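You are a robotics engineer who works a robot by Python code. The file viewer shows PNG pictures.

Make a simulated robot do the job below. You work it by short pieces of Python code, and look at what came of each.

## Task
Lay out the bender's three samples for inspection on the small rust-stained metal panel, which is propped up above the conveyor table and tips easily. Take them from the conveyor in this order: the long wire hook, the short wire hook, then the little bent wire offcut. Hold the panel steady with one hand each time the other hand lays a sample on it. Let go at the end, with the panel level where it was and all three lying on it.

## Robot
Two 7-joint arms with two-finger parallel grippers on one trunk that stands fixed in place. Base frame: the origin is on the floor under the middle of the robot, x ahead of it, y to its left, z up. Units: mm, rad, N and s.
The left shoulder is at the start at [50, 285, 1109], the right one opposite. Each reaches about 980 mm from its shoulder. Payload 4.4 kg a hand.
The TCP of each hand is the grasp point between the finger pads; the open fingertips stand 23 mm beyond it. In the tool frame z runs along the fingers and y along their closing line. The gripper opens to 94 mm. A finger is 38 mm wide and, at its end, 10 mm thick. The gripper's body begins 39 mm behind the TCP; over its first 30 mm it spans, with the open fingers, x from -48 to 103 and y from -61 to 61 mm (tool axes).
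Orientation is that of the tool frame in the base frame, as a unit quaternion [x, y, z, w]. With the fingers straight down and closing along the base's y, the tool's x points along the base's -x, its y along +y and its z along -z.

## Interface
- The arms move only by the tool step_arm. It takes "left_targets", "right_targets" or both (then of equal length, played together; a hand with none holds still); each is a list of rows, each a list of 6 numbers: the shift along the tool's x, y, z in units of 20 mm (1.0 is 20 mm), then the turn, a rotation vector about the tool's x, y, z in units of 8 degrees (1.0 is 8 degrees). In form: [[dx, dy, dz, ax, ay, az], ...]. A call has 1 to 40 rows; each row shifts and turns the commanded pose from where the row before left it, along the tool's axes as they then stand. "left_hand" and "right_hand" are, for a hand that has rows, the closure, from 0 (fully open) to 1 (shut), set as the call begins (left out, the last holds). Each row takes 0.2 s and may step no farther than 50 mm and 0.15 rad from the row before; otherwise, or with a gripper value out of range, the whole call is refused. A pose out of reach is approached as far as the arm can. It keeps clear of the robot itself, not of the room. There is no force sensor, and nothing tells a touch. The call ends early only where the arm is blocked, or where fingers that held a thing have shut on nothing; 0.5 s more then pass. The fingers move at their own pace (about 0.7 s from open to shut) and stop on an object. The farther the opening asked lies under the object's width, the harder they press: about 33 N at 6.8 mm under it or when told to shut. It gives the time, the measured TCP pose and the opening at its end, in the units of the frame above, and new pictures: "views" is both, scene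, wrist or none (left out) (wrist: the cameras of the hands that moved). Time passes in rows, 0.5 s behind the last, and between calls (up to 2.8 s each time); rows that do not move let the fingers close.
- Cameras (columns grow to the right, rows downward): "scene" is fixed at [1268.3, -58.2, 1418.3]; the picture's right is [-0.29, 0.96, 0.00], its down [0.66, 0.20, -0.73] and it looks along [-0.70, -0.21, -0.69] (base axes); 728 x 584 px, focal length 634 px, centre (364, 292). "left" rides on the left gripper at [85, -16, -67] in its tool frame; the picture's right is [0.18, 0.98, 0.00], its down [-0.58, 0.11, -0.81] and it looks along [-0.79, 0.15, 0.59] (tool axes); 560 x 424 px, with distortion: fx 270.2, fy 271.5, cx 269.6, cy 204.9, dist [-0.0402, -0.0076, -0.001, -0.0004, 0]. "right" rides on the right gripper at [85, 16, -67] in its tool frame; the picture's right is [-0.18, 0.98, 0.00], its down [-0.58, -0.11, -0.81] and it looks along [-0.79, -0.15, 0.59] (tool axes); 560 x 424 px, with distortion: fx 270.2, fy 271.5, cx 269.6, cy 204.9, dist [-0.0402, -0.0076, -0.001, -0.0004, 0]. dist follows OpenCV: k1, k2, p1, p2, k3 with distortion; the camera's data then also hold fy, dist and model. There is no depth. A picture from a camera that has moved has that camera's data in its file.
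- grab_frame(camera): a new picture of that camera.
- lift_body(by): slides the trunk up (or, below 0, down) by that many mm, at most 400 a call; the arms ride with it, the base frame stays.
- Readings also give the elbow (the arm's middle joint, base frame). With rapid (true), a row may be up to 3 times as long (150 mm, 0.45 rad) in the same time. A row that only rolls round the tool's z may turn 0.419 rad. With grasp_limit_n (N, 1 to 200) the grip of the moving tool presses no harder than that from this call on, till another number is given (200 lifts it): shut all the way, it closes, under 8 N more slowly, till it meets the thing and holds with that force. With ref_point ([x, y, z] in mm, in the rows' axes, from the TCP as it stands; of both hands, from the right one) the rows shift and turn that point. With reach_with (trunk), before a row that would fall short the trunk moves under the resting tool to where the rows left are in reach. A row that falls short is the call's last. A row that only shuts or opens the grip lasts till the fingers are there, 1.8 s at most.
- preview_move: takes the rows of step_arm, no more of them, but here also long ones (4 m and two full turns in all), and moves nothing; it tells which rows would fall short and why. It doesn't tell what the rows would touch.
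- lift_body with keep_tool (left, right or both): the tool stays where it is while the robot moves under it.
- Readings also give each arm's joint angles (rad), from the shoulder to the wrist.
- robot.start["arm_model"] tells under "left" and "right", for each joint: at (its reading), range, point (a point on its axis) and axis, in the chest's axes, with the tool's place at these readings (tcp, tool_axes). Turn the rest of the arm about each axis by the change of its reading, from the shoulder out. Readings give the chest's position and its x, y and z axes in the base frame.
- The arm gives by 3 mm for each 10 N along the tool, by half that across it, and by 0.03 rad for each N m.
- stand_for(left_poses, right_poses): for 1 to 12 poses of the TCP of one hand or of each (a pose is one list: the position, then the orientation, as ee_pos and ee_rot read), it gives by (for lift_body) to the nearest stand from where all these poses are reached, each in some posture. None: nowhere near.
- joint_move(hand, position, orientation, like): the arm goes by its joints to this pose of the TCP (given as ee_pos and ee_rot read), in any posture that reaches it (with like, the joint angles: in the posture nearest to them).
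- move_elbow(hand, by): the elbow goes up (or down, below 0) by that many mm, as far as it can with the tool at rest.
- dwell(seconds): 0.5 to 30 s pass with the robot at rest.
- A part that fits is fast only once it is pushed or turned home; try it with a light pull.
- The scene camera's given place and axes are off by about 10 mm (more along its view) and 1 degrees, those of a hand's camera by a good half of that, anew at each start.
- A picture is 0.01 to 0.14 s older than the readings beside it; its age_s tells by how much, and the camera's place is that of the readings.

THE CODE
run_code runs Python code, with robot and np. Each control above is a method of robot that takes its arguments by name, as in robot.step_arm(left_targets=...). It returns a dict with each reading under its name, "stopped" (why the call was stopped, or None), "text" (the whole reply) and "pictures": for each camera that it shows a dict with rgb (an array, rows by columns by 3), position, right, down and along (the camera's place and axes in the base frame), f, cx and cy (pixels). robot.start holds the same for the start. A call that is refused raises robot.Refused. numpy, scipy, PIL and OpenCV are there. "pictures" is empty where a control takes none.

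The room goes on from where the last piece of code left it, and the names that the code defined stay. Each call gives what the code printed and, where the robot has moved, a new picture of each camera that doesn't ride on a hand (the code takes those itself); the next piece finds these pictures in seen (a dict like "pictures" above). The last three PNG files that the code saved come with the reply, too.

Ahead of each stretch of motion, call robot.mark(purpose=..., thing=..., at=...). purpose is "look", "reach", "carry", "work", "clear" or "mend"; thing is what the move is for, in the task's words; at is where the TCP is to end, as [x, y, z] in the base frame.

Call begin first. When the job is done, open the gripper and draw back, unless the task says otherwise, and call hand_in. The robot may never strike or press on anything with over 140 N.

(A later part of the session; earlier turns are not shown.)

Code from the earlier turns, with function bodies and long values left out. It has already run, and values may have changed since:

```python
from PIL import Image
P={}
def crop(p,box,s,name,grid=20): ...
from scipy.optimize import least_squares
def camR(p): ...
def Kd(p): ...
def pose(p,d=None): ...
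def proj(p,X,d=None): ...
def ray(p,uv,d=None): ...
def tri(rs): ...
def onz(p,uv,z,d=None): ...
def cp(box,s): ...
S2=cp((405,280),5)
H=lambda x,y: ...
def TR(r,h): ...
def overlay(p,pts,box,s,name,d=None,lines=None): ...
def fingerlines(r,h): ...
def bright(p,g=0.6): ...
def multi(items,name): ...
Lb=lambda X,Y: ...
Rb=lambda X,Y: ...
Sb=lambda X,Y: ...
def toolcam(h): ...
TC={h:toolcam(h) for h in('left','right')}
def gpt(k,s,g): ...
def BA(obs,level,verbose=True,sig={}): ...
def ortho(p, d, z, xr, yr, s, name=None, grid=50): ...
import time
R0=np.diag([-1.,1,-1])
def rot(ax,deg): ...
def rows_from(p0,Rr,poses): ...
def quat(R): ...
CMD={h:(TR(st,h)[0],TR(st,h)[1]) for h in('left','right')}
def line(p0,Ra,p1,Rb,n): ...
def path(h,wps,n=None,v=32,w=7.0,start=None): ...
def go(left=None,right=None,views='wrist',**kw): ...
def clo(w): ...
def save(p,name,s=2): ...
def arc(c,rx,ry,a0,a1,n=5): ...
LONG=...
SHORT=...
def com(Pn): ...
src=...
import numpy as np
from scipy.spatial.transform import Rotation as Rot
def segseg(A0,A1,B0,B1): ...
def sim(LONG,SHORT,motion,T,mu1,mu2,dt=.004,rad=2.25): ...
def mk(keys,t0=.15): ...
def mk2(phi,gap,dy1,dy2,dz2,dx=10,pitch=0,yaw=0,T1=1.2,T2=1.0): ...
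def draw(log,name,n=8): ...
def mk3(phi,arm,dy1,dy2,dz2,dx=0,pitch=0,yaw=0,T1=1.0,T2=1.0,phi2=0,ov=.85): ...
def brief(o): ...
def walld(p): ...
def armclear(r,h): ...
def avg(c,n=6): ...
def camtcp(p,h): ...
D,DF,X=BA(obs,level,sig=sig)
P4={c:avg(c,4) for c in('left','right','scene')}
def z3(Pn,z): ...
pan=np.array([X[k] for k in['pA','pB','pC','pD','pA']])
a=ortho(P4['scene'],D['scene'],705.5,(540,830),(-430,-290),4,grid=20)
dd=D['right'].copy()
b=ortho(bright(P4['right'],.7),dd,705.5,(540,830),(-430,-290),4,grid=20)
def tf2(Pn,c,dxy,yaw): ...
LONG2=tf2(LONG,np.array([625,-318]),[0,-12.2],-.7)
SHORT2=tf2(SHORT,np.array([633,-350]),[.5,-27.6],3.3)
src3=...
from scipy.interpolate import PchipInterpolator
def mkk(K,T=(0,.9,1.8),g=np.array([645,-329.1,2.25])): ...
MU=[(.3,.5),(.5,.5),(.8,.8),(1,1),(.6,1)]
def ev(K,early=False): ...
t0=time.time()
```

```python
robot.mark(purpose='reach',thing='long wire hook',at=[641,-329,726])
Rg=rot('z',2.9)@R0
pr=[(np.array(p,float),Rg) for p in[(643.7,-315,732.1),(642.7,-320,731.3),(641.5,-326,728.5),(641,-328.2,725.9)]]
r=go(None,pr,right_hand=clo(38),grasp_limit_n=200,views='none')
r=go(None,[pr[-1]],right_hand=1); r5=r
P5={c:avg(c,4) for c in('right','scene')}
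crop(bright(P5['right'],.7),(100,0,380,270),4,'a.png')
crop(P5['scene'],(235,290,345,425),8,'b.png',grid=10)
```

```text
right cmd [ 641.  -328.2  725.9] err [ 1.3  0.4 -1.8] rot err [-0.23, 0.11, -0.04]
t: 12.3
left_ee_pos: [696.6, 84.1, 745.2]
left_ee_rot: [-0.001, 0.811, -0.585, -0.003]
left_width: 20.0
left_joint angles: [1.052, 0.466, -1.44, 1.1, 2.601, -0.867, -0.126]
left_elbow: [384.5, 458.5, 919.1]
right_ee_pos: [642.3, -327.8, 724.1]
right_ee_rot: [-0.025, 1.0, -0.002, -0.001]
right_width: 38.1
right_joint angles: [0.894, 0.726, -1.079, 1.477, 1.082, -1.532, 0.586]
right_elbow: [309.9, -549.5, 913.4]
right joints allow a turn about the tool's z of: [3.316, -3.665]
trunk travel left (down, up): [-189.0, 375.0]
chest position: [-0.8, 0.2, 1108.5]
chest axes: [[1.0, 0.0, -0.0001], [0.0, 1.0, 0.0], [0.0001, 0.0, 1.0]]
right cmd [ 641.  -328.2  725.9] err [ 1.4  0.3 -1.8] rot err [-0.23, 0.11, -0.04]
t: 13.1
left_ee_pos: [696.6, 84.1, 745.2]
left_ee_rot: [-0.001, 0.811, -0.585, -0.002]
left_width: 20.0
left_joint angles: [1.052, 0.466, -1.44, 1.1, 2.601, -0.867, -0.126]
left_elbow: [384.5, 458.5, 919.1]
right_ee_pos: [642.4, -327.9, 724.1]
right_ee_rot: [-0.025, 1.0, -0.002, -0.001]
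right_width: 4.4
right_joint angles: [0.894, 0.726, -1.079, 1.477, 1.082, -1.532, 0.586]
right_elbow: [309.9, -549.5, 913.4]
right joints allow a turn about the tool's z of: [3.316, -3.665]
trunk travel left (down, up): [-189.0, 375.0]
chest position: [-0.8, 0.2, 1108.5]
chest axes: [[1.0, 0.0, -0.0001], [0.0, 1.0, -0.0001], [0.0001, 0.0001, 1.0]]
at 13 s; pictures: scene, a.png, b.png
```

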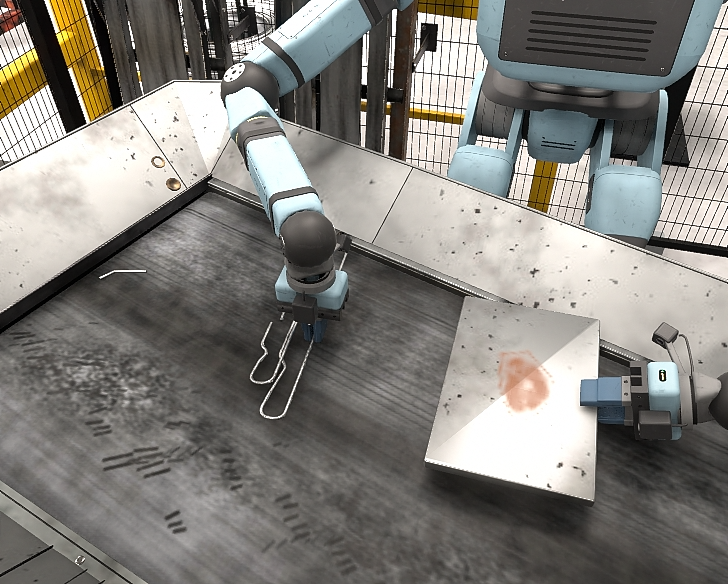

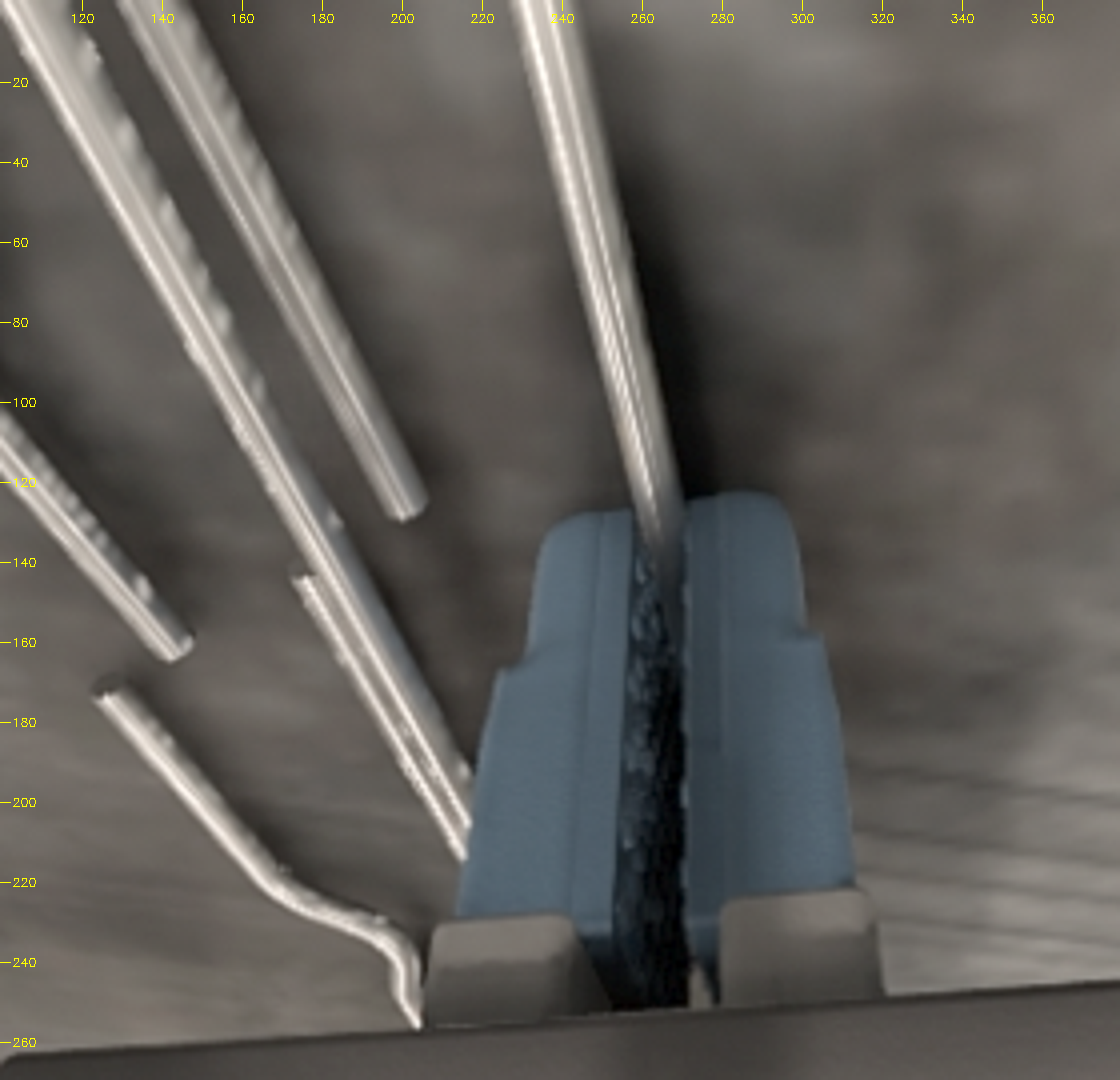

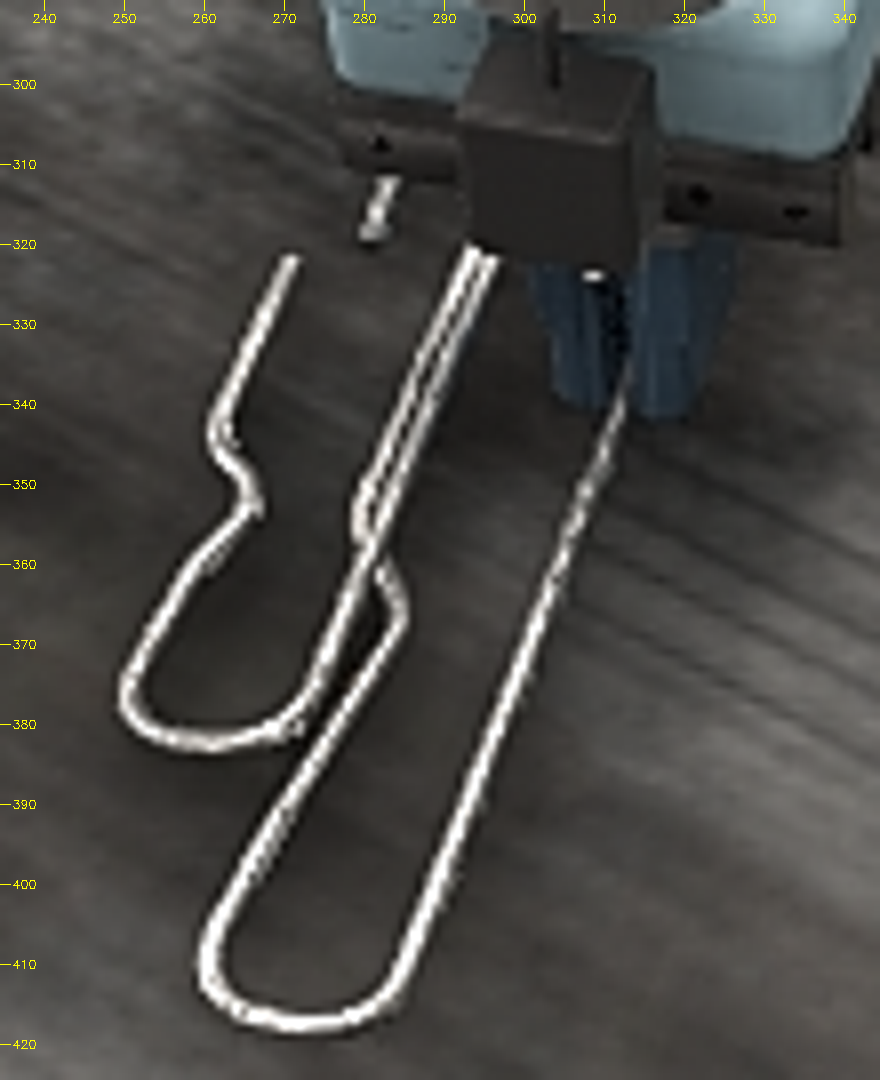

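```python
K=[[0,1,32,35,-3,0],[22,38,52,35,-4.5,0]]
chk=[sim(LONG2,tf2(SHORT2,np.array([633,-365]),[0,2.7],0),*mkk(K,T=(0,1.3,2.2)),*mu,rad=2.4) for mu in MU]; print([brief(o) for o in chk])
if all(o[0][2]<3 for o in chk):
    g0=CMD['right'][0]+21*Rg[:,2]
    f=PchipInterpolator([0,1.3,2.2],np.vstack([np.zeros(6),K])); Z=rot('z',2.9); pr=[]
    for t in[.1,.28,.48,.7,.92,1.15,1.4,1.65,1.85,2.05,2.2]:
        q=f(t); R=Z@Rot.from_euler('xyz',q[3:],degrees=True).as_matrix()@R0; pr.append((g0+q[:3]-21*R[:,2],R))
    rows=np.array(rows_from(*CMD['right'],pr)); print(np.linalg.norm(rows[:,3:],axis=1)*8)
    if np.linalg.norm(rows[:,3:],axis=1).max()*8>8.5:
        pr=[]
        for t in[.1,.26,.44,.64,.88,1.15,1.4,1.65,1.85,2.05,2.2]:
            q=f(t); R=Z@Rot.from_euler('xyz',q[3:],degrees=True).as_matrix()@R0; pr.append((g0+q[:3]-21*R[:,2],R))
    robot.mark(purpose='carry',thing='long wire hook',at=pr[-1][0].round().tolist())
    r=go(None,pr); r6=r; print(armclear(r,'right'),armclear(r,'left'))
    P6={c:avg(c,3) for c in('right','scene')}
    save(P6['right'],'a.png')
    crop(P6['scene'],(200,200,420,440),5,'b.png')
```

```text
['ok(-6,0,-3)', 'ok(-4,0,-2)', 'ok(0,0,0)', 'ok(2,0,1)', 'ok(0,0,0)']
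[4.2 7.3 7.4 7.  5.3 3.3 0.8 0.4 0.3 0.3 0.2]
right cmd [ 662.3 -302.3  774. ] err [-0.1 -0.3 -2.1] rot err [-0.17, -0.03, -0.0]
t: 15.7
left_ee_pos: [696.6, 84.2, 745.2]
left_ee_rot: [-0.002, 0.811, -0.585, -0.001]
left_width: 20.0
left_joint angles: [1.051, 0.464, -1.438, 1.098, 2.601, -0.867, -0.127]
left_elbow: [384.5, 458.5, 919.1]
right_ee_pos: [662.2, -302.6, 771.9]
right_ee_rot: [-0.036, 0.953, 0.3, 0.03]
right_width: 4.4
right_joint angles: [0.792, 0.733, -0.826, 1.414, 1.546, -1.33, 0.323]
right_elbow: [292.9, -554.4, 894.2]
right joints allow a turn about the tool's z of: [2.618, -3.316]
trunk travel left (down, up): [-189.0, 375.0]
chest position: [-0.5, -0.6, 1109.8]
chest axes: [[1.0, 0.0, -0.0002], [0.0, 1.0, 0.0], [0.0002, 0.0, 1.0]]
121.82336609996806 67.13064055741984
at 16 s; pictures: scene, a.png, b.png
```

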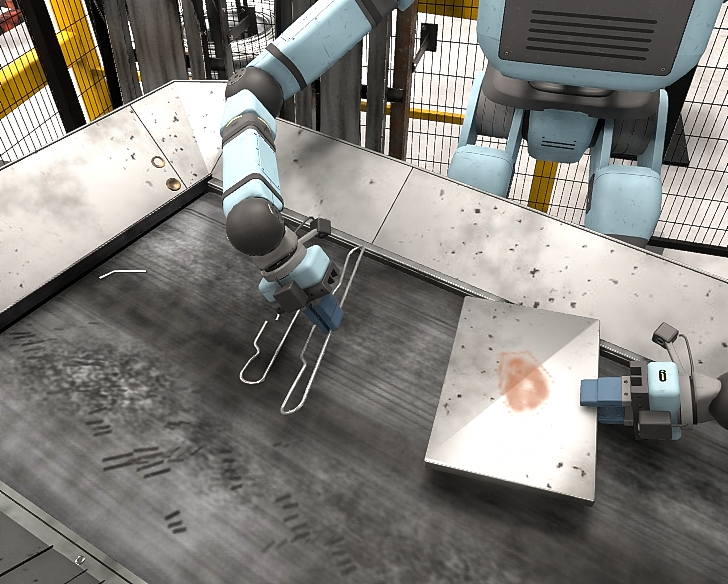

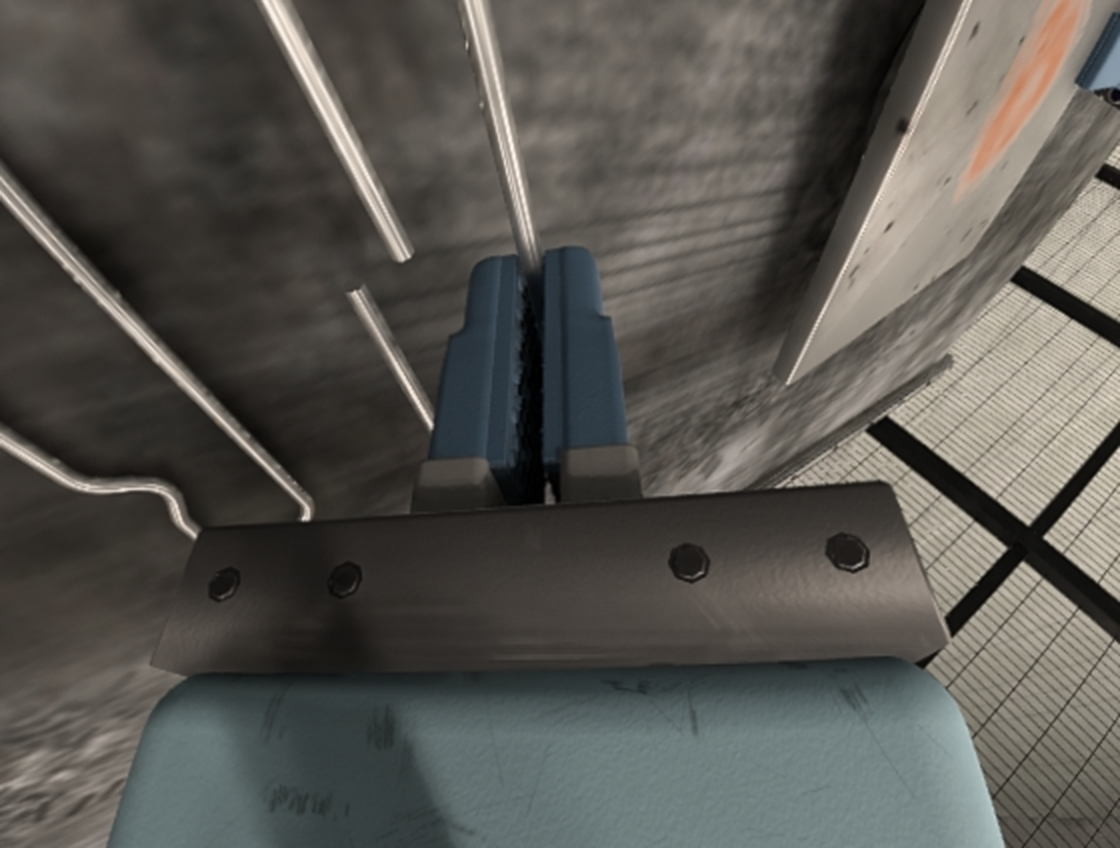

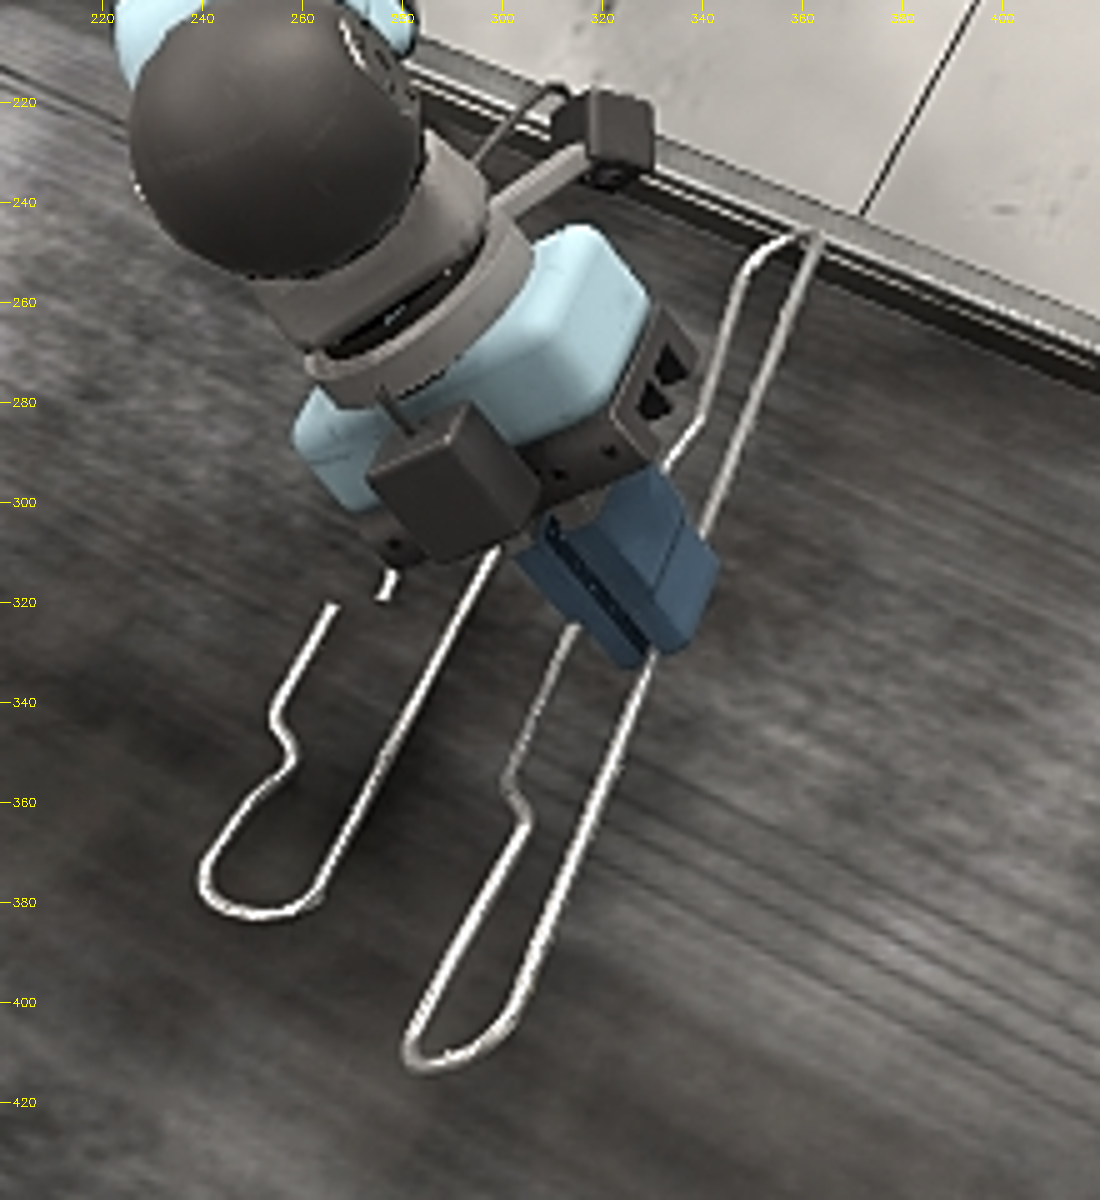

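```python
robot.mark(purpose='carry',thing='long wire hook',at=[713,26,770])
pr=path('right',[([682,-225,812],rot('z',2)@rot('y',-2)@rot('x',18)@R0),([708,-30,815],R0),([713,26,782],R0)],v=32)
r=go(None,pr); r7=r
P7={c:avg(c,3) for c in('right','left','scene')}
save(P7['right'],'a.png');save(bright(P7['left'],.8),'b.png')
ortho(P7['scene'],D['scene'],705.2,(480,800),(-460,-320),3.5,'c.png',grid=20); None
```

```text
right cmd [713.  26. 782.] err [ 2.   0.7 -2.3] rot err [-0.0, -0.11, -0.11]
t: 18.9
left_ee_pos: [696.8, 84.2, 745.2]
left_ee_rot: [0.0, 0.811, -0.585, -0.002]
left_width: 20.0
left_joint angles: [1.052, 0.466, -1.438, 1.098, 2.601, -0.867, -0.126]
left_elbow: [384.5, 458.5, 919.1]
right_ee_pos: [715.0, 26.7, 779.7]
right_ee_rot: [0.001, 1.0, 0.0, 0.001]
right_width: 4.4
right_joint angles: [1.162, -0.005, -1.227, 0.922, 1.042, -1.576, 0.855]
right_elbow: [438.8, -261.1, 948.6]
right joints allow a turn about the tool's z of: [2.269, -3.84]
trunk travel left (down, up): [-189.0, 375.0]
chest position: [0.5, 0.3, 1110.7]
chest axes: [[1.0, 0.0, -0.0003], [0.0, 1.0, -0.0001], [0.0003, 0.0001, 1.0]]
at 19 s; pictures: scene, a.png, b.png, c.png
```

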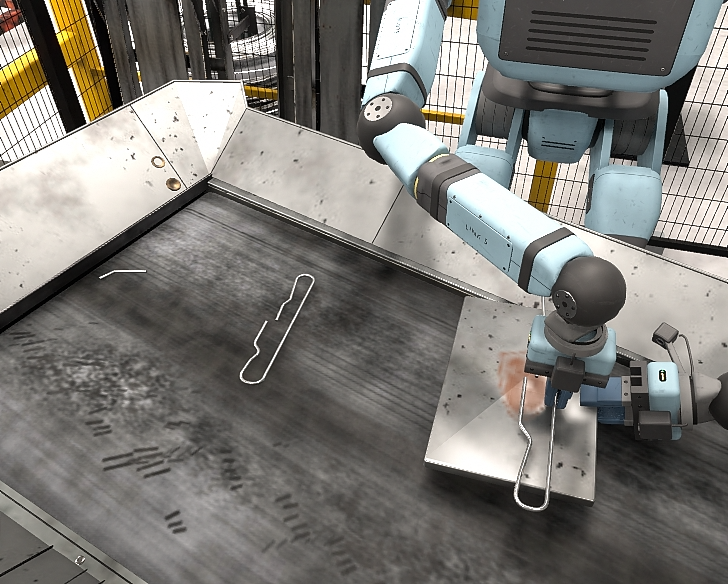

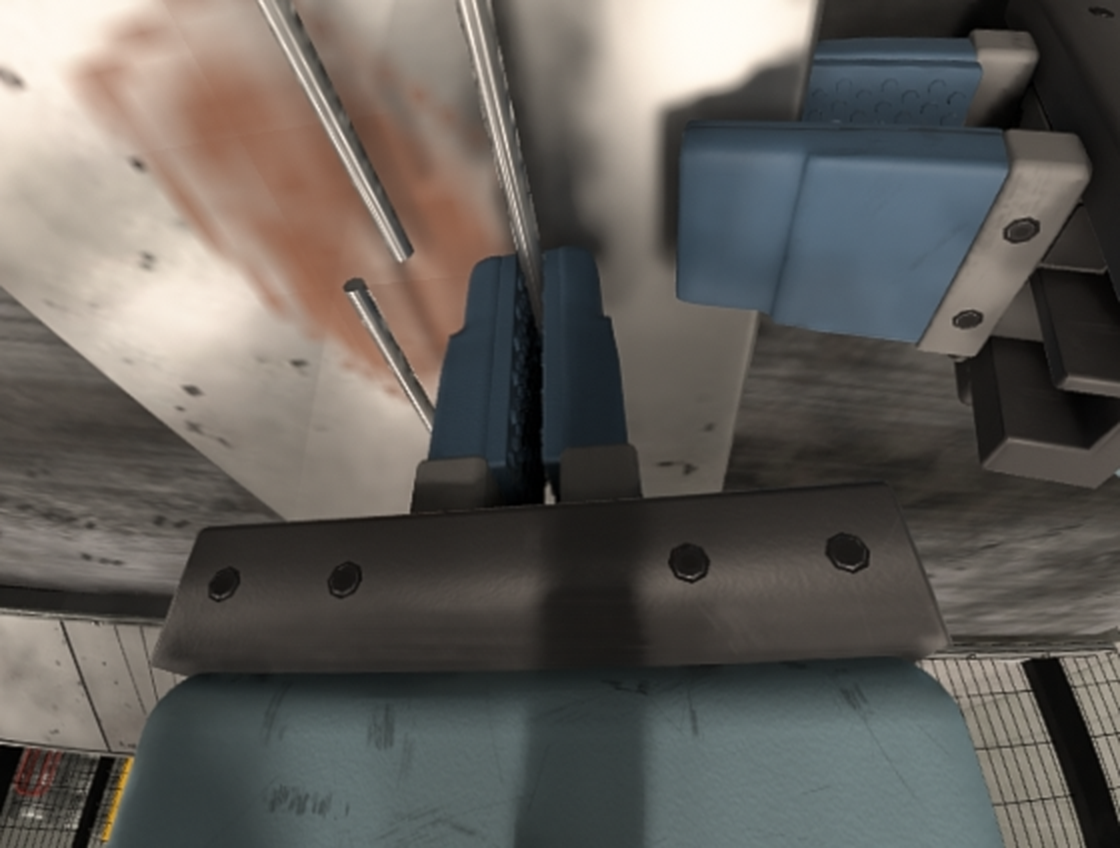

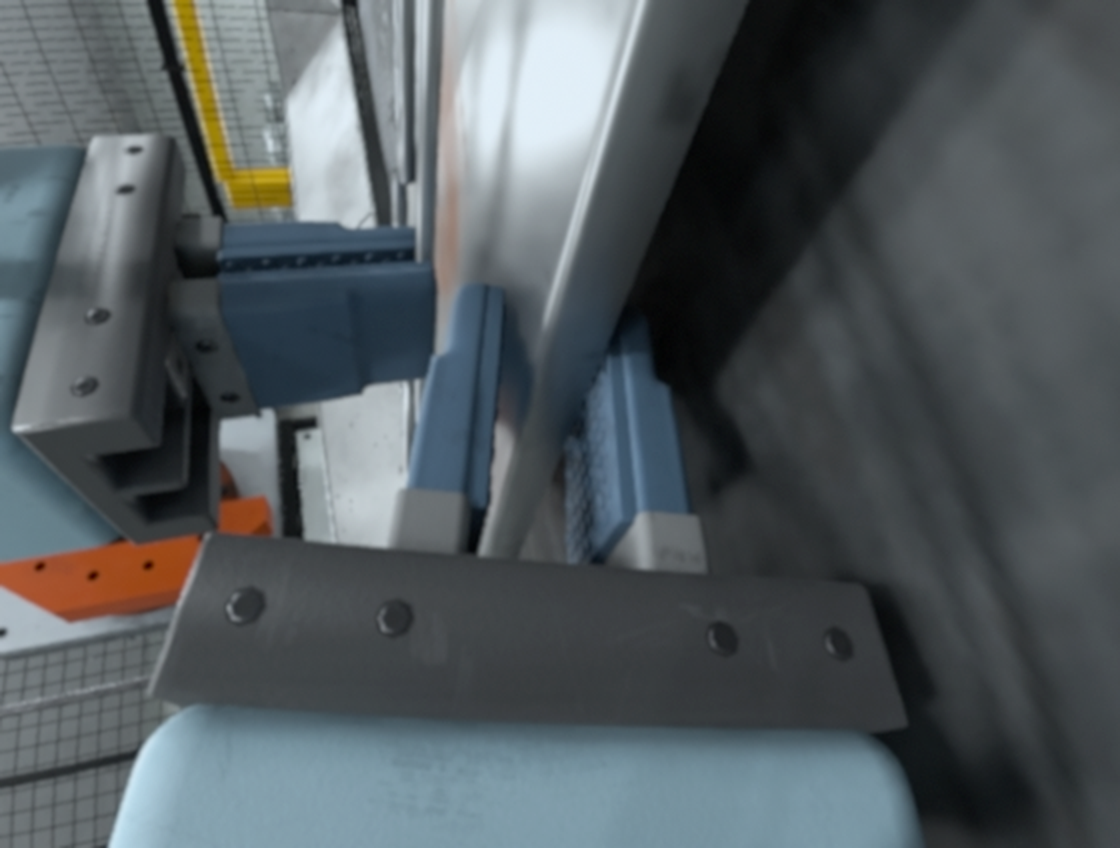

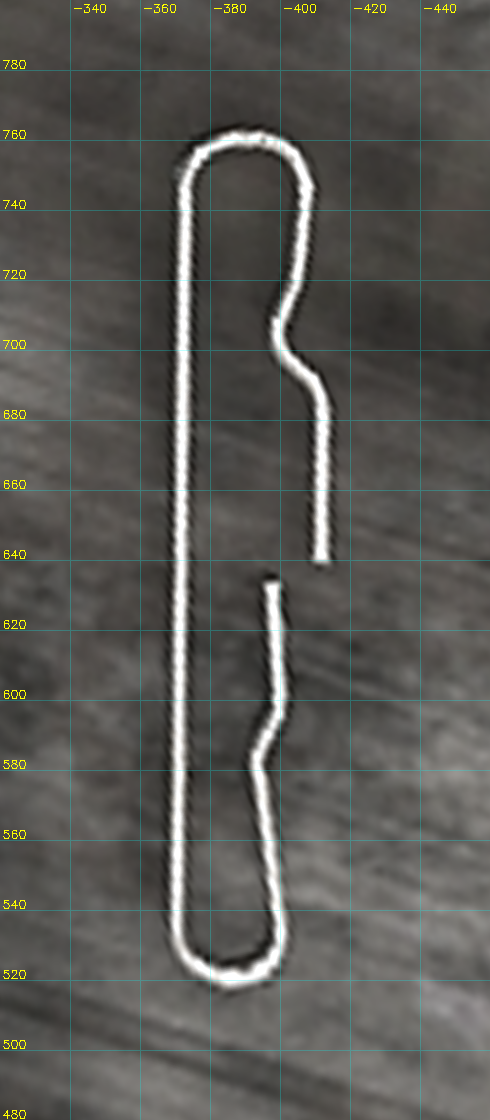

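```python
X['s12']=onz(P['scene'],S2(464,410),746.7,D['scene'])
o7={'s6':H(191,390),'s8':H(298,364),'s11':H(147,261),'s2':H(9,77),'s12':H(137,163),'s9':H(169,405)}
tt=camtcp(P7['right'],'right')
s=least_squares(lambda d:(proj(P7['right'],np.array([X[k] for k in o7])-d,D['right'])-np.array(list(o7.values()))).ravel(),np.zeros(3)); print(tt,'tcp in map',tt+s.x,s.fun)
t,v=ray(P7['left'],H(434,266),D['left']); print(t+v*(31-t[1])/v[1])
for k,uv,rr_ in[('A',H(405,254),26),('B',H(354,286),40)]:
    t,v=ray(TC['right'],uv,D['right']); print(k,t+v*(-rr_-t[1])/v[1])
A5=cp((100,0),4)
for k,uv,rr_ in[('A',A5(407,507),26),('B',A5(308,572),40)]:
    t,v=ray(TC['right'],uv,D['right']); print(k,t+v*(-rr_-t[1])/v[1])
```

```text
[715.4  26.1 778.8] tcp in map [714.4  27.2 781.9] [ 0.1 -0.6 -0.9 -1.5 -1.2 -0.6 -1.2  0.6 -0.4  0.3  5.2  1.4]
[696.5  31.  758.4]
A [ 23.3 -26.   21.8]
B [ 17.7 -40.   20.8]
A [ 23.9 -26.   21.2]
B [ 17.7 -40.   20.8]
at 19 s; pictures: none, as the robot has not moved
```

```python
robot.mark(purpose='carry',thing='long wire hook',at=[713,25,771])
pr=path('right',[([712.5,25,770.7],R0)],n=3)
r=go(None,pr,views='none')
robot.mark(purpose='clear',thing='long wire hook',at=[713,25,771])
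r=go(None,[pr[-1]],right_hand=clo(16),views='both')
save(r['pictures']['right'],'a.png')
if r['right_width']>14 and r['stopped'] is None:
    robot.mark(purpose='reach',thing='short wire hook',at=[622,-371,726])
    Rs=rot('z',-.6)@R0
    pr=path('right',[([712.5,25,792],R0),([700,-40,822],R0),([640,-300,805],Rs),([622,-370.5,765],Rs),([622,-370.5,742],Rs)],v=34)
    r=go(None,pr); r8=r
    P8={c:avg(c,3) for c in('right','scene')}
    crop(bright(P8['right'],.8),(115,0,335,230),5,'b.png')
    overlay(P8['scene'],None,(220,230,640,530),3,'c.png',d=D['scene'],lines=[pan])
```

```text
right cmd [712.5  25.  770.7] err [ 0.5  0.  -0.9] rot err [0.11, -0.11, -0.11]
t: 19.8
left_ee_pos: [696.8, 84.2, 745.1]
left_ee_rot: [0.0, 0.811, -0.585, -0.002]
left_width: 20.0
left_joint angles: [1.052, 0.464, -1.438, 1.096, 2.601, -0.869, -0.126]
left_elbow: [386.5, 455.9, 919.6]
right_ee_pos: [713.0, 25.0, 769.8]
right_ee_rot: [0.001, 1.0, 0.001, 0.001]
right_width: 4.4
right_joint angles: [1.15, -0.005, -1.23, 0.918, 1.035, -1.564, 0.852]
right_elbow: [434.0, -265.3, 943.8]
right joints allow a turn about the tool's z of: [2.269, -3.84]
trunk travel left (down, up): [-189.0, 375.0]
chest position: [0.2, 0.3, 1110.7]
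chest axes: [[1.0, 0.0, 0.0], [0.0, 1.0, -0.0001], [0.0, 0.0001, 1.0]]
right cmd [712.5  25.  770.7] err [ 0.4 -0.4 -0.8] rot err [0.23, 0.11, -0.11]
t: 20.6
left_ee_pos: [696.8, 84.3, 745.1]
left_ee_rot: [0.0, 0.811, -0.585, -0.002]
left_width: 20.0
left_joint angles: [1.052, 0.464, -1.438, 1.096, 2.599, -0.869, -0.124]
left_elbow: [386.5, 455.9, 919.6]
right_ee_pos: [712.9, 24.6, 769.9]
right_ee_rot: [0.001, 1.0, 0.002, -0.001]
right_width: 16.2
right_joint angles: [1.15, -0.005, -1.229, 0.916, 1.037, -1.564, 0.85]
right_elbow: [434.0, -265.3, 943.8]
right joints allow a turn about the tool's z of: [2.269, -3.84]
trunk travel left (down, up): [-189.0, 375.0]
chest position: [0.1, 0.3, 1110.7]
chest axes: [[1.0, 0.0, 0.0001], [0.0, 1.0, -0.0001], [-0.0001, 0.0001, 1.0]]
right cmd [ 622.  -370.5  742. ] err [ 0.9  1.3 -2.3] rot err [0.12, 0.11, 0.03]
t: 24.4
left_ee_pos: [696.7, 84.2, 745.2]
left_ee_rot: [-0.001, 0.811, -0.586, -0.001]
left_width: 20.2
left_joint angles: [1.051, 0.466, -1.436, 1.098, 2.599, -0.867, -0.124]
left_elbow: [385.5, 459.4, 920.0]
right_ee_pos: [622.9, -369.2, 739.7]
right_ee_rot: [0.005, 1.0, 0.001, -0.001]
right_width: 16.3
right_joint angles: [0.927, 0.846, -1.131, 1.546, 1.166, -1.497, 0.634]
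right_elbow: [289.3, -587.8, 941.5]
right joints allow a turn about the tool's z of: [2.443, -3.665]
trunk travel left (down, up): [-189.0, 375.0]
chest position: [0.3, 0.3, 1110.4]
chest axes: [[1.0, 0.0, -0.0001], [0.0, 1.0, -0.0001], [0.0001, 0.0001, 1.0]]
at 24 s; pictures: scene, a.png, b.png, c.png
```

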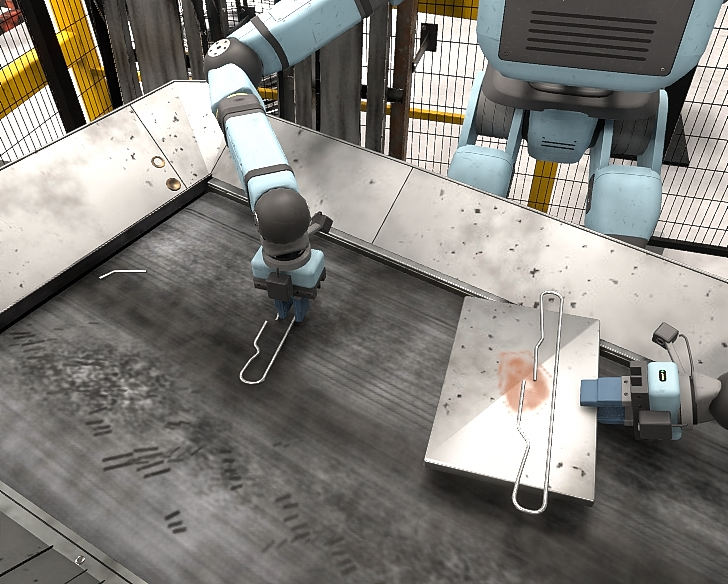

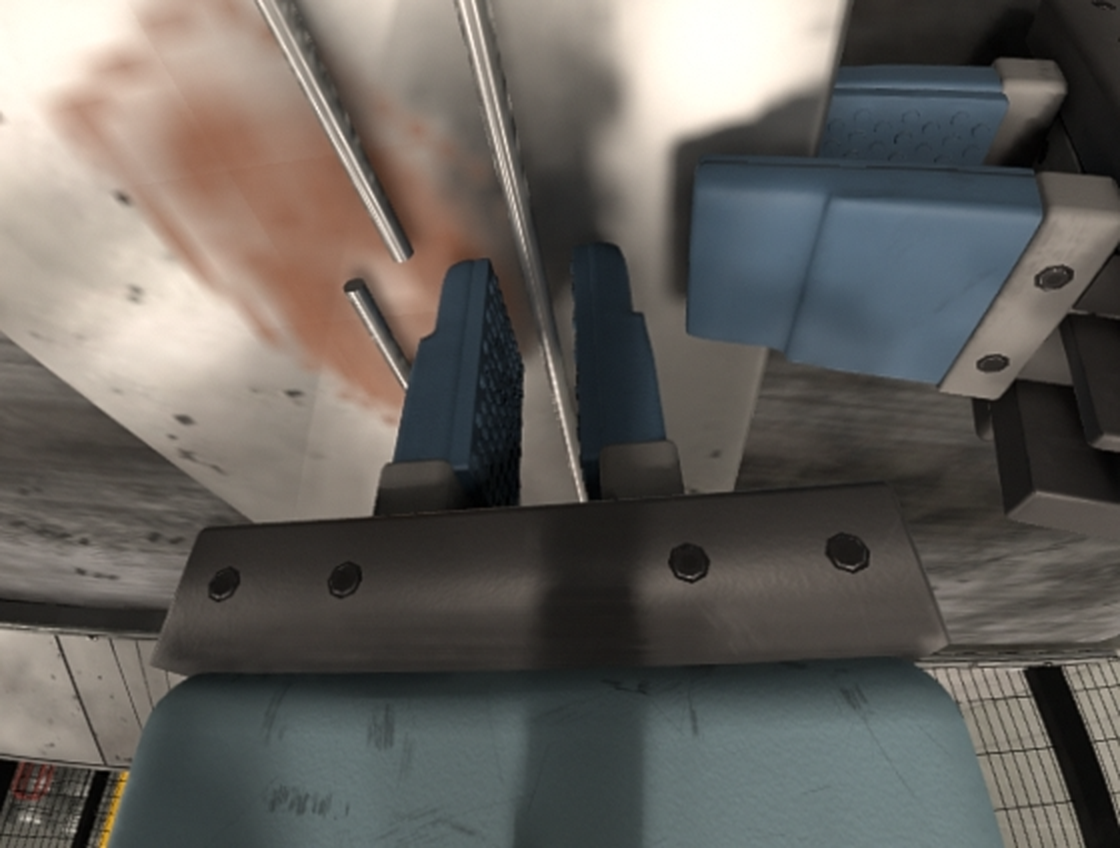

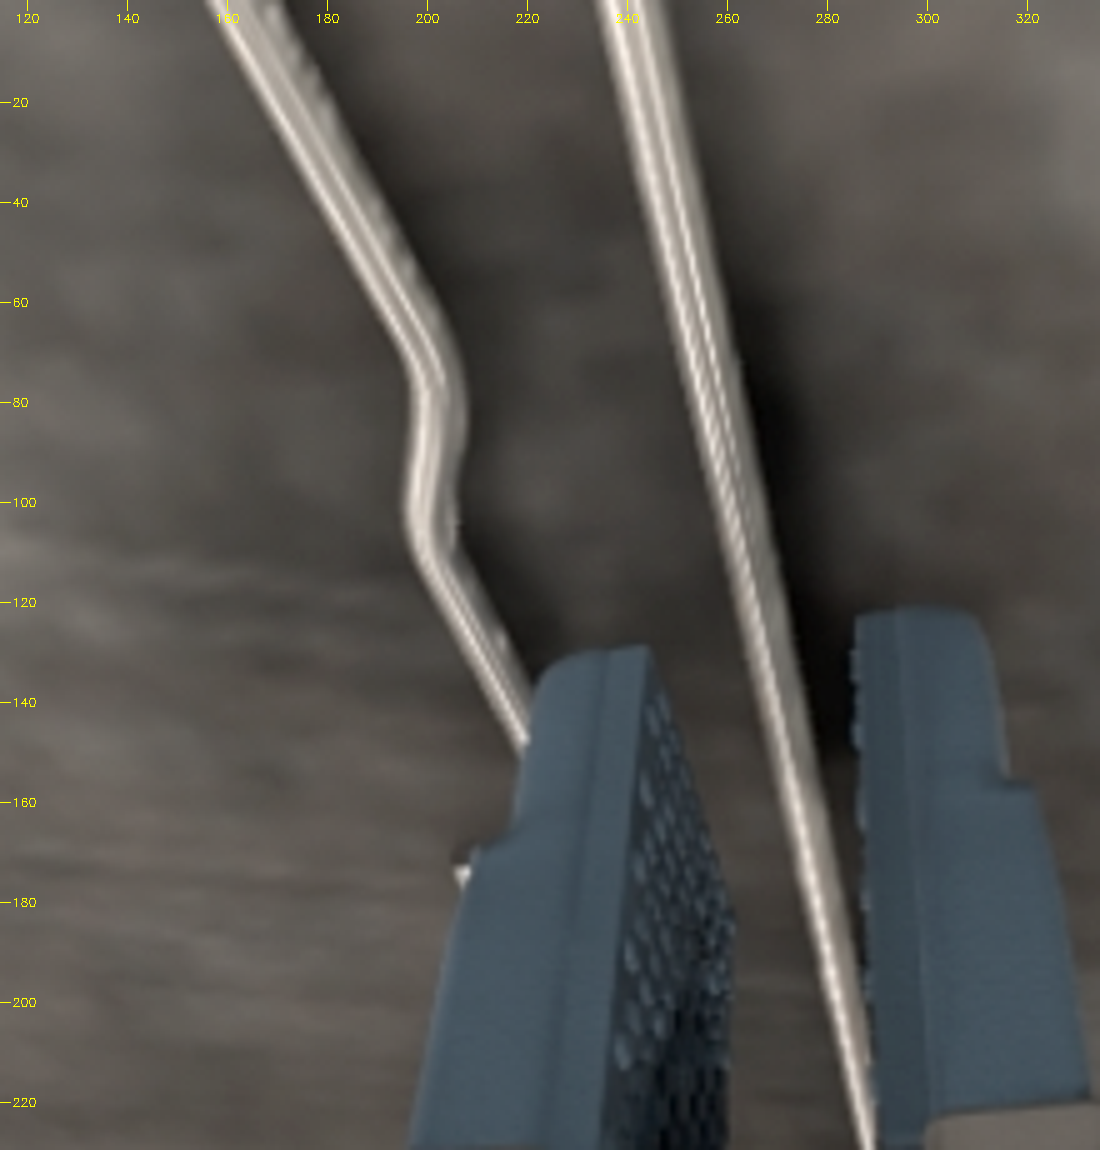

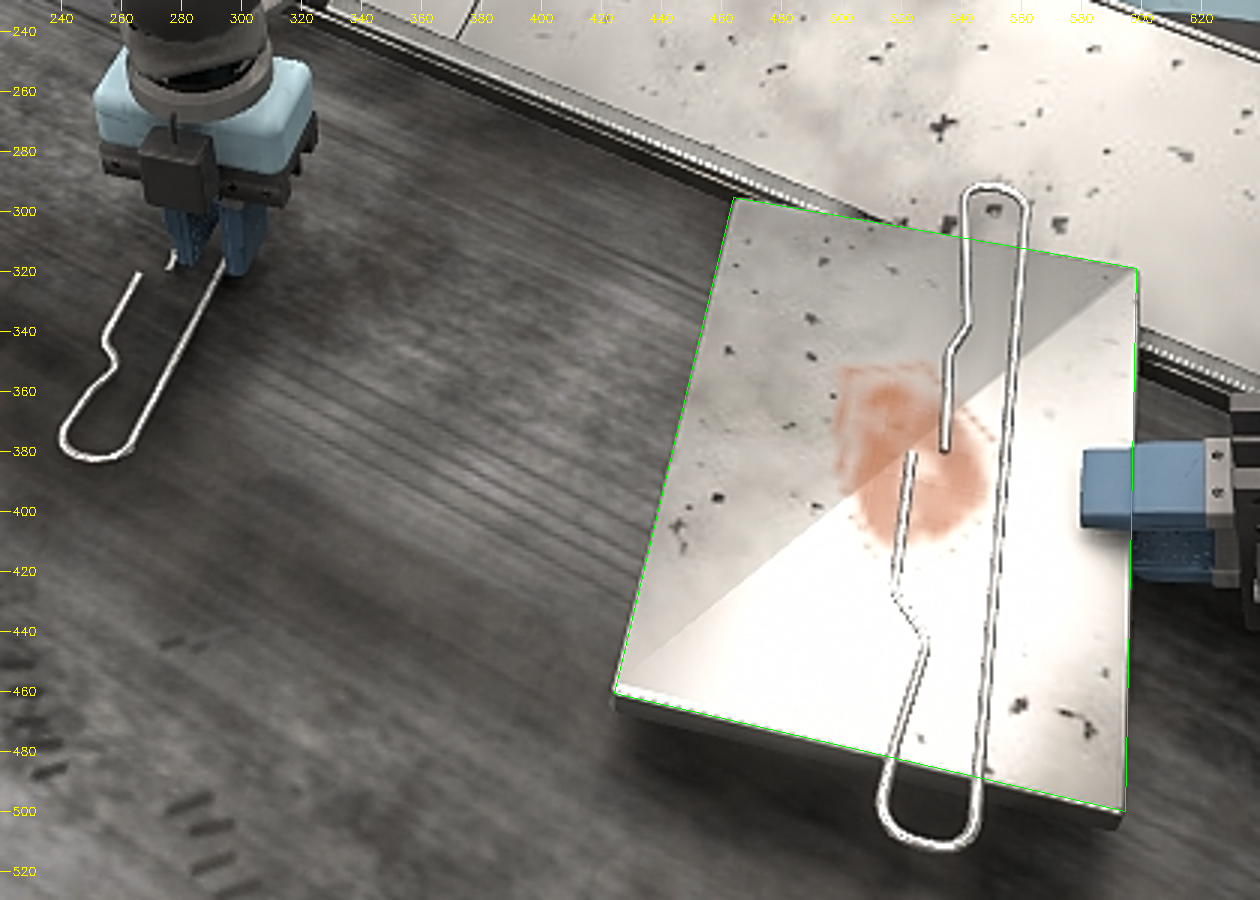

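```python
A8=cp((115,0),5); ys=[]
for uv in[(630,10),(735,500),(810,850)]:
    t,v=ray(TC['right'],A8(*uv),D['right']); q=t+v*(36-t[2])/v[2]; print(q); ys.append(q[1])
dy=np.mean(ys[1:]); assert abs(dy)<4
pr=path('right',[([622,-370.5+dy,725.9],Rs)],n=3)
r=go(None,pr,views='none')
r=go(None,[pr[-1]],right_hand=1); r9=r
P9={c:avg(c,3) for c in('right','scene')}
crop(bright(P9['right'],.7),(100,0,380,270),4,'a.png')
ortho(P9['scene'],D['scene'],749,(490,900),(-140,110),2.5,'b.png',grid=20)
ortho(P9['scene'],D['scene'],705.2,(540,680),(-800,-620),6,'c.png',grid=20); None
```

```text
[60.1 -0.8 36. ]
[22.6 -0.9 36. ]
[-22.3  -1.1  36. ]
right cmd [ 622.  -371.5  725.9] err [ 1.3  0.  -1.2] rot err [0.12, 0.23, 0.03]
t: 25.3
left_ee_pos: [696.7, 84.2, 745.2]
left_ee_rot: [-0.001, 0.811, -0.586, -0.001]
left_width: 20.2
left_joint angles: [1.051, 0.466, -1.436, 1.098, 2.599, -0.867, -0.124]
left_elbow: [385.5, 459.4, 920.0]
right_ee_pos: [623.3, -371.5, 724.7]
right_ee_rot: [0.005, 1.0, 0.001, -0.002]
right_width: 16.3
right_joint angles: [0.909, 0.836, -1.134, 1.522, 1.154, -1.473, 0.62]
right_elbow: [288.4, -585.5, 935.0]
right joints allow a turn about the tool's z of: [2.443, -3.665]
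trunk travel left (down, up): [-189.0, 375.0]
chest position: [0.4, 0.2, 1110.4]
chest axes: [[1.0, 0.0, -0.0002], [0.0, 1.0, 0.0], [0.0002, 0.0, 1.0]]
right cmd [ 622.  -371.5  725.9] err [ 0.5  0.3 -2.3] rot err [0.12, 0.23, 0.14]
t: 26.3
left_ee_pos: [696.7, 84.2, 745.2]
left_ee_rot: [0.0, 0.811, -0.584, -0.002]
left_width: 20.2
left_joint angles: [1.051, 0.466, -1.436, 1.098, 2.599, -0.867, -0.124]
left_elbow: [385.5, 459.4, 920.0]
right_ee_pos: [622.5, -371.2, 723.6]
right_ee_rot: [0.004, 1.0, 0.001, -0.002]
right_width: 4.2
right_joint angles: [0.909, 0.838, -1.134, 1.524, 1.154, -1.473, 0.62]
right_elbow: [286.0, -583.5, 936.0]
right joints allow a turn about the tool's z of: [2.443, -3.665]
trunk travel left (down, up): [-189.0, 375.0]
chest position: [0.3, 0.3, 1110.4]
chest axes: [[1.0, 0.0, -0.0002], [0.0, 1.0, -0.0001], [0.0002, 0.0001, 1.0]]
at 26 s; pictures: scene, a.png, b.png, c.png
```

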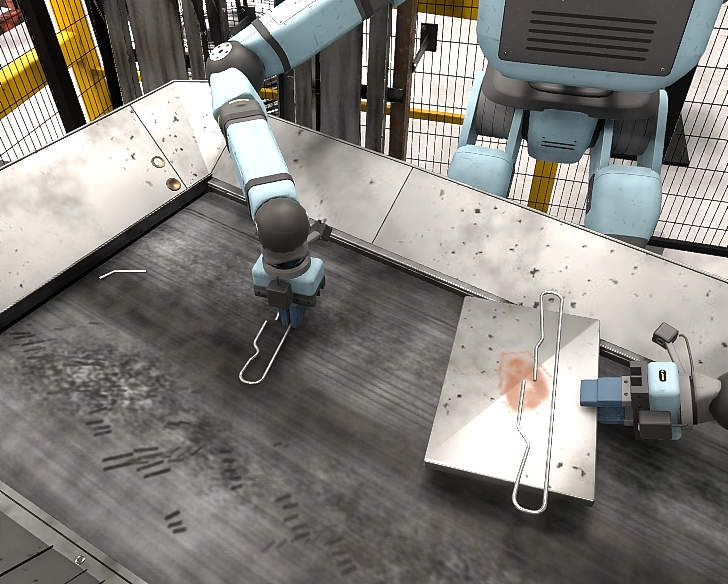

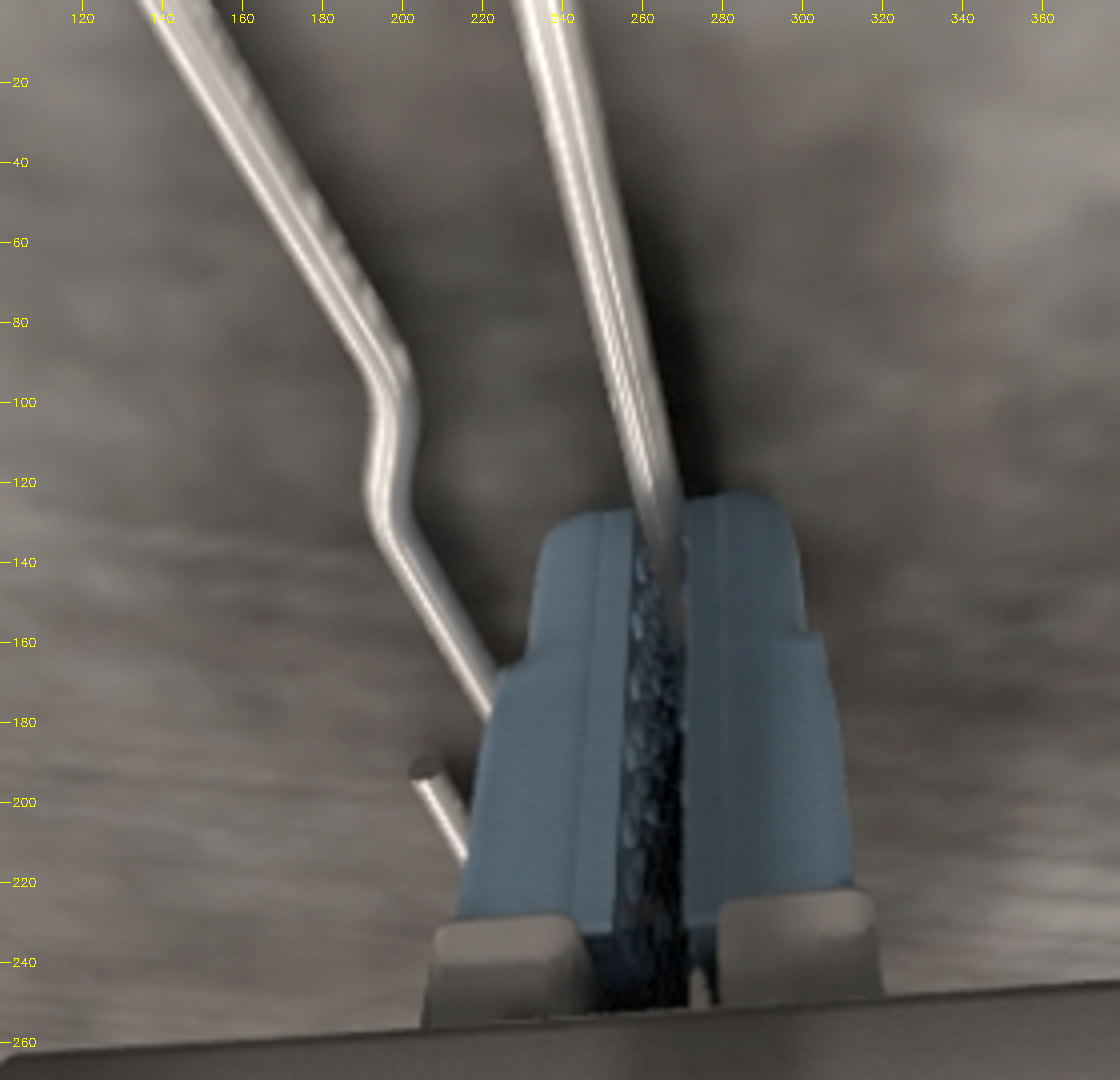

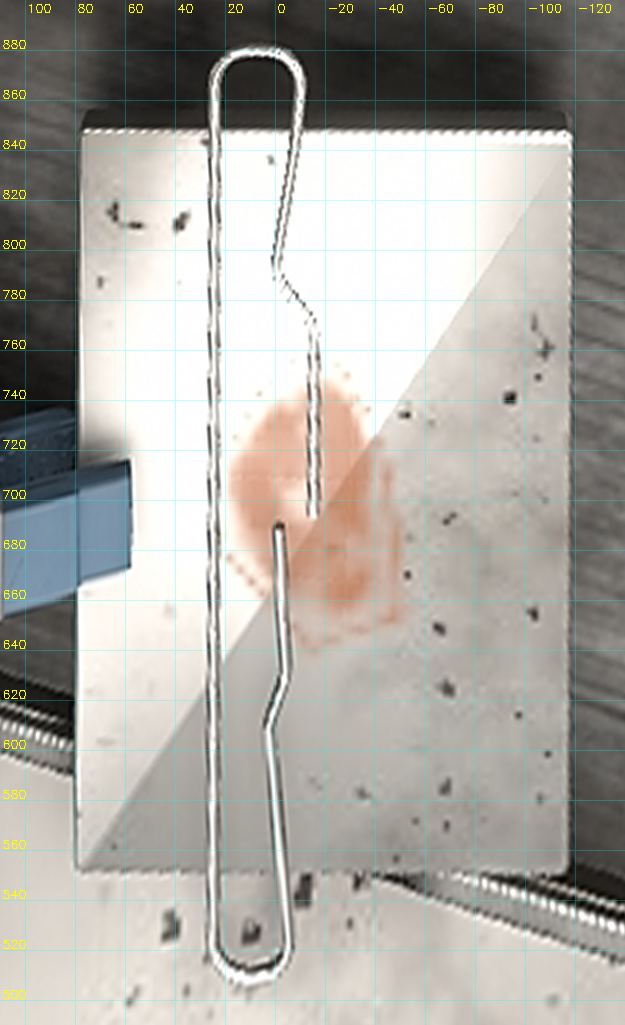

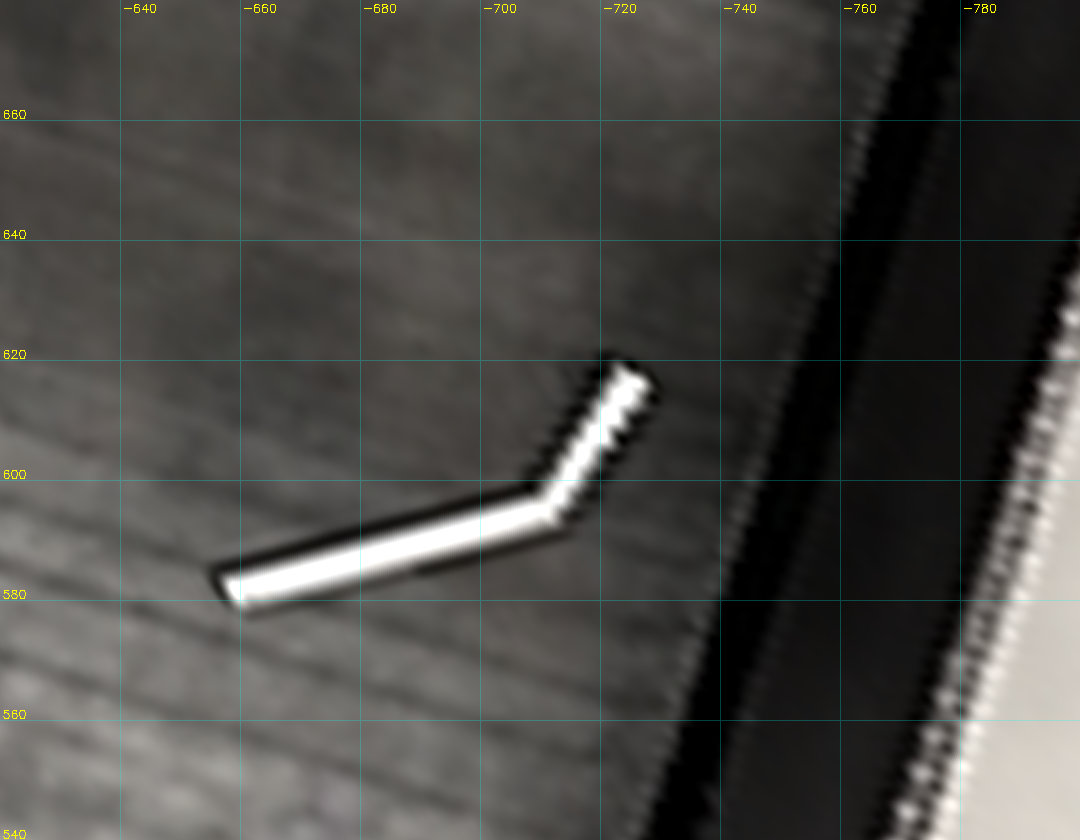

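```python
robot.mark(purpose='carry',thing='short wire hook',at=[668,-33,771])
pr=path('right',[([622,-369,760],Rs),([635,-280,808],Rs),([662,-85,812],R0),([668,-33,786],R0)],v=33)
pr+=[(np.array([668,-33,z]),R0) for z in(778,773,770.9)]
r=go(None,pr); r10=r
P10={c:avg(c,3) for c in('right','left','scene')}
save(P10['right'],'a.png');crop(bright(P10['left'],.8),(100,0,330,200),5,'b.png')
```

```text
right cmd [668.  -33.  770.9] err [ 0.5 -0.2 -1.6] rot err [0.23, 0.23, -0.11]
t: 30.1
left_ee_pos: [696.8, 84.1, 745.3]
left_ee_rot: [0.001, 0.811, -0.584, -0.001]
left_width: 20.2
left_joint angles: [1.051, 0.464, -1.436, 1.096, 2.597, -0.869, -0.126]
left_elbow: [384.8, 455.0, 922.7]
right_ee_pos: [668.5, -33.2, 769.3]
right_ee_rot: [0.001, 1.0, 0.002, -0.002]
right_width: 4.2
right_joint angles: [1.091, 0.195, -1.234, 1.234, 1.058, -1.618, 0.948]
right_elbow: [423.3, -347.5, 920.3]
right joints allow a turn about the tool's z of: [2.618, -4.014]
trunk travel left (down, up): [-189.0, 375.0]
chest position: [0.5, -0.4, 1110.7]
chest axes: [[1.0, 0.0, 0.0], [0.0, 1.0, -0.0001], [0.0, 0.0001, 1.0]]
at 30 s; pictures: scene, a.png, b.png
```

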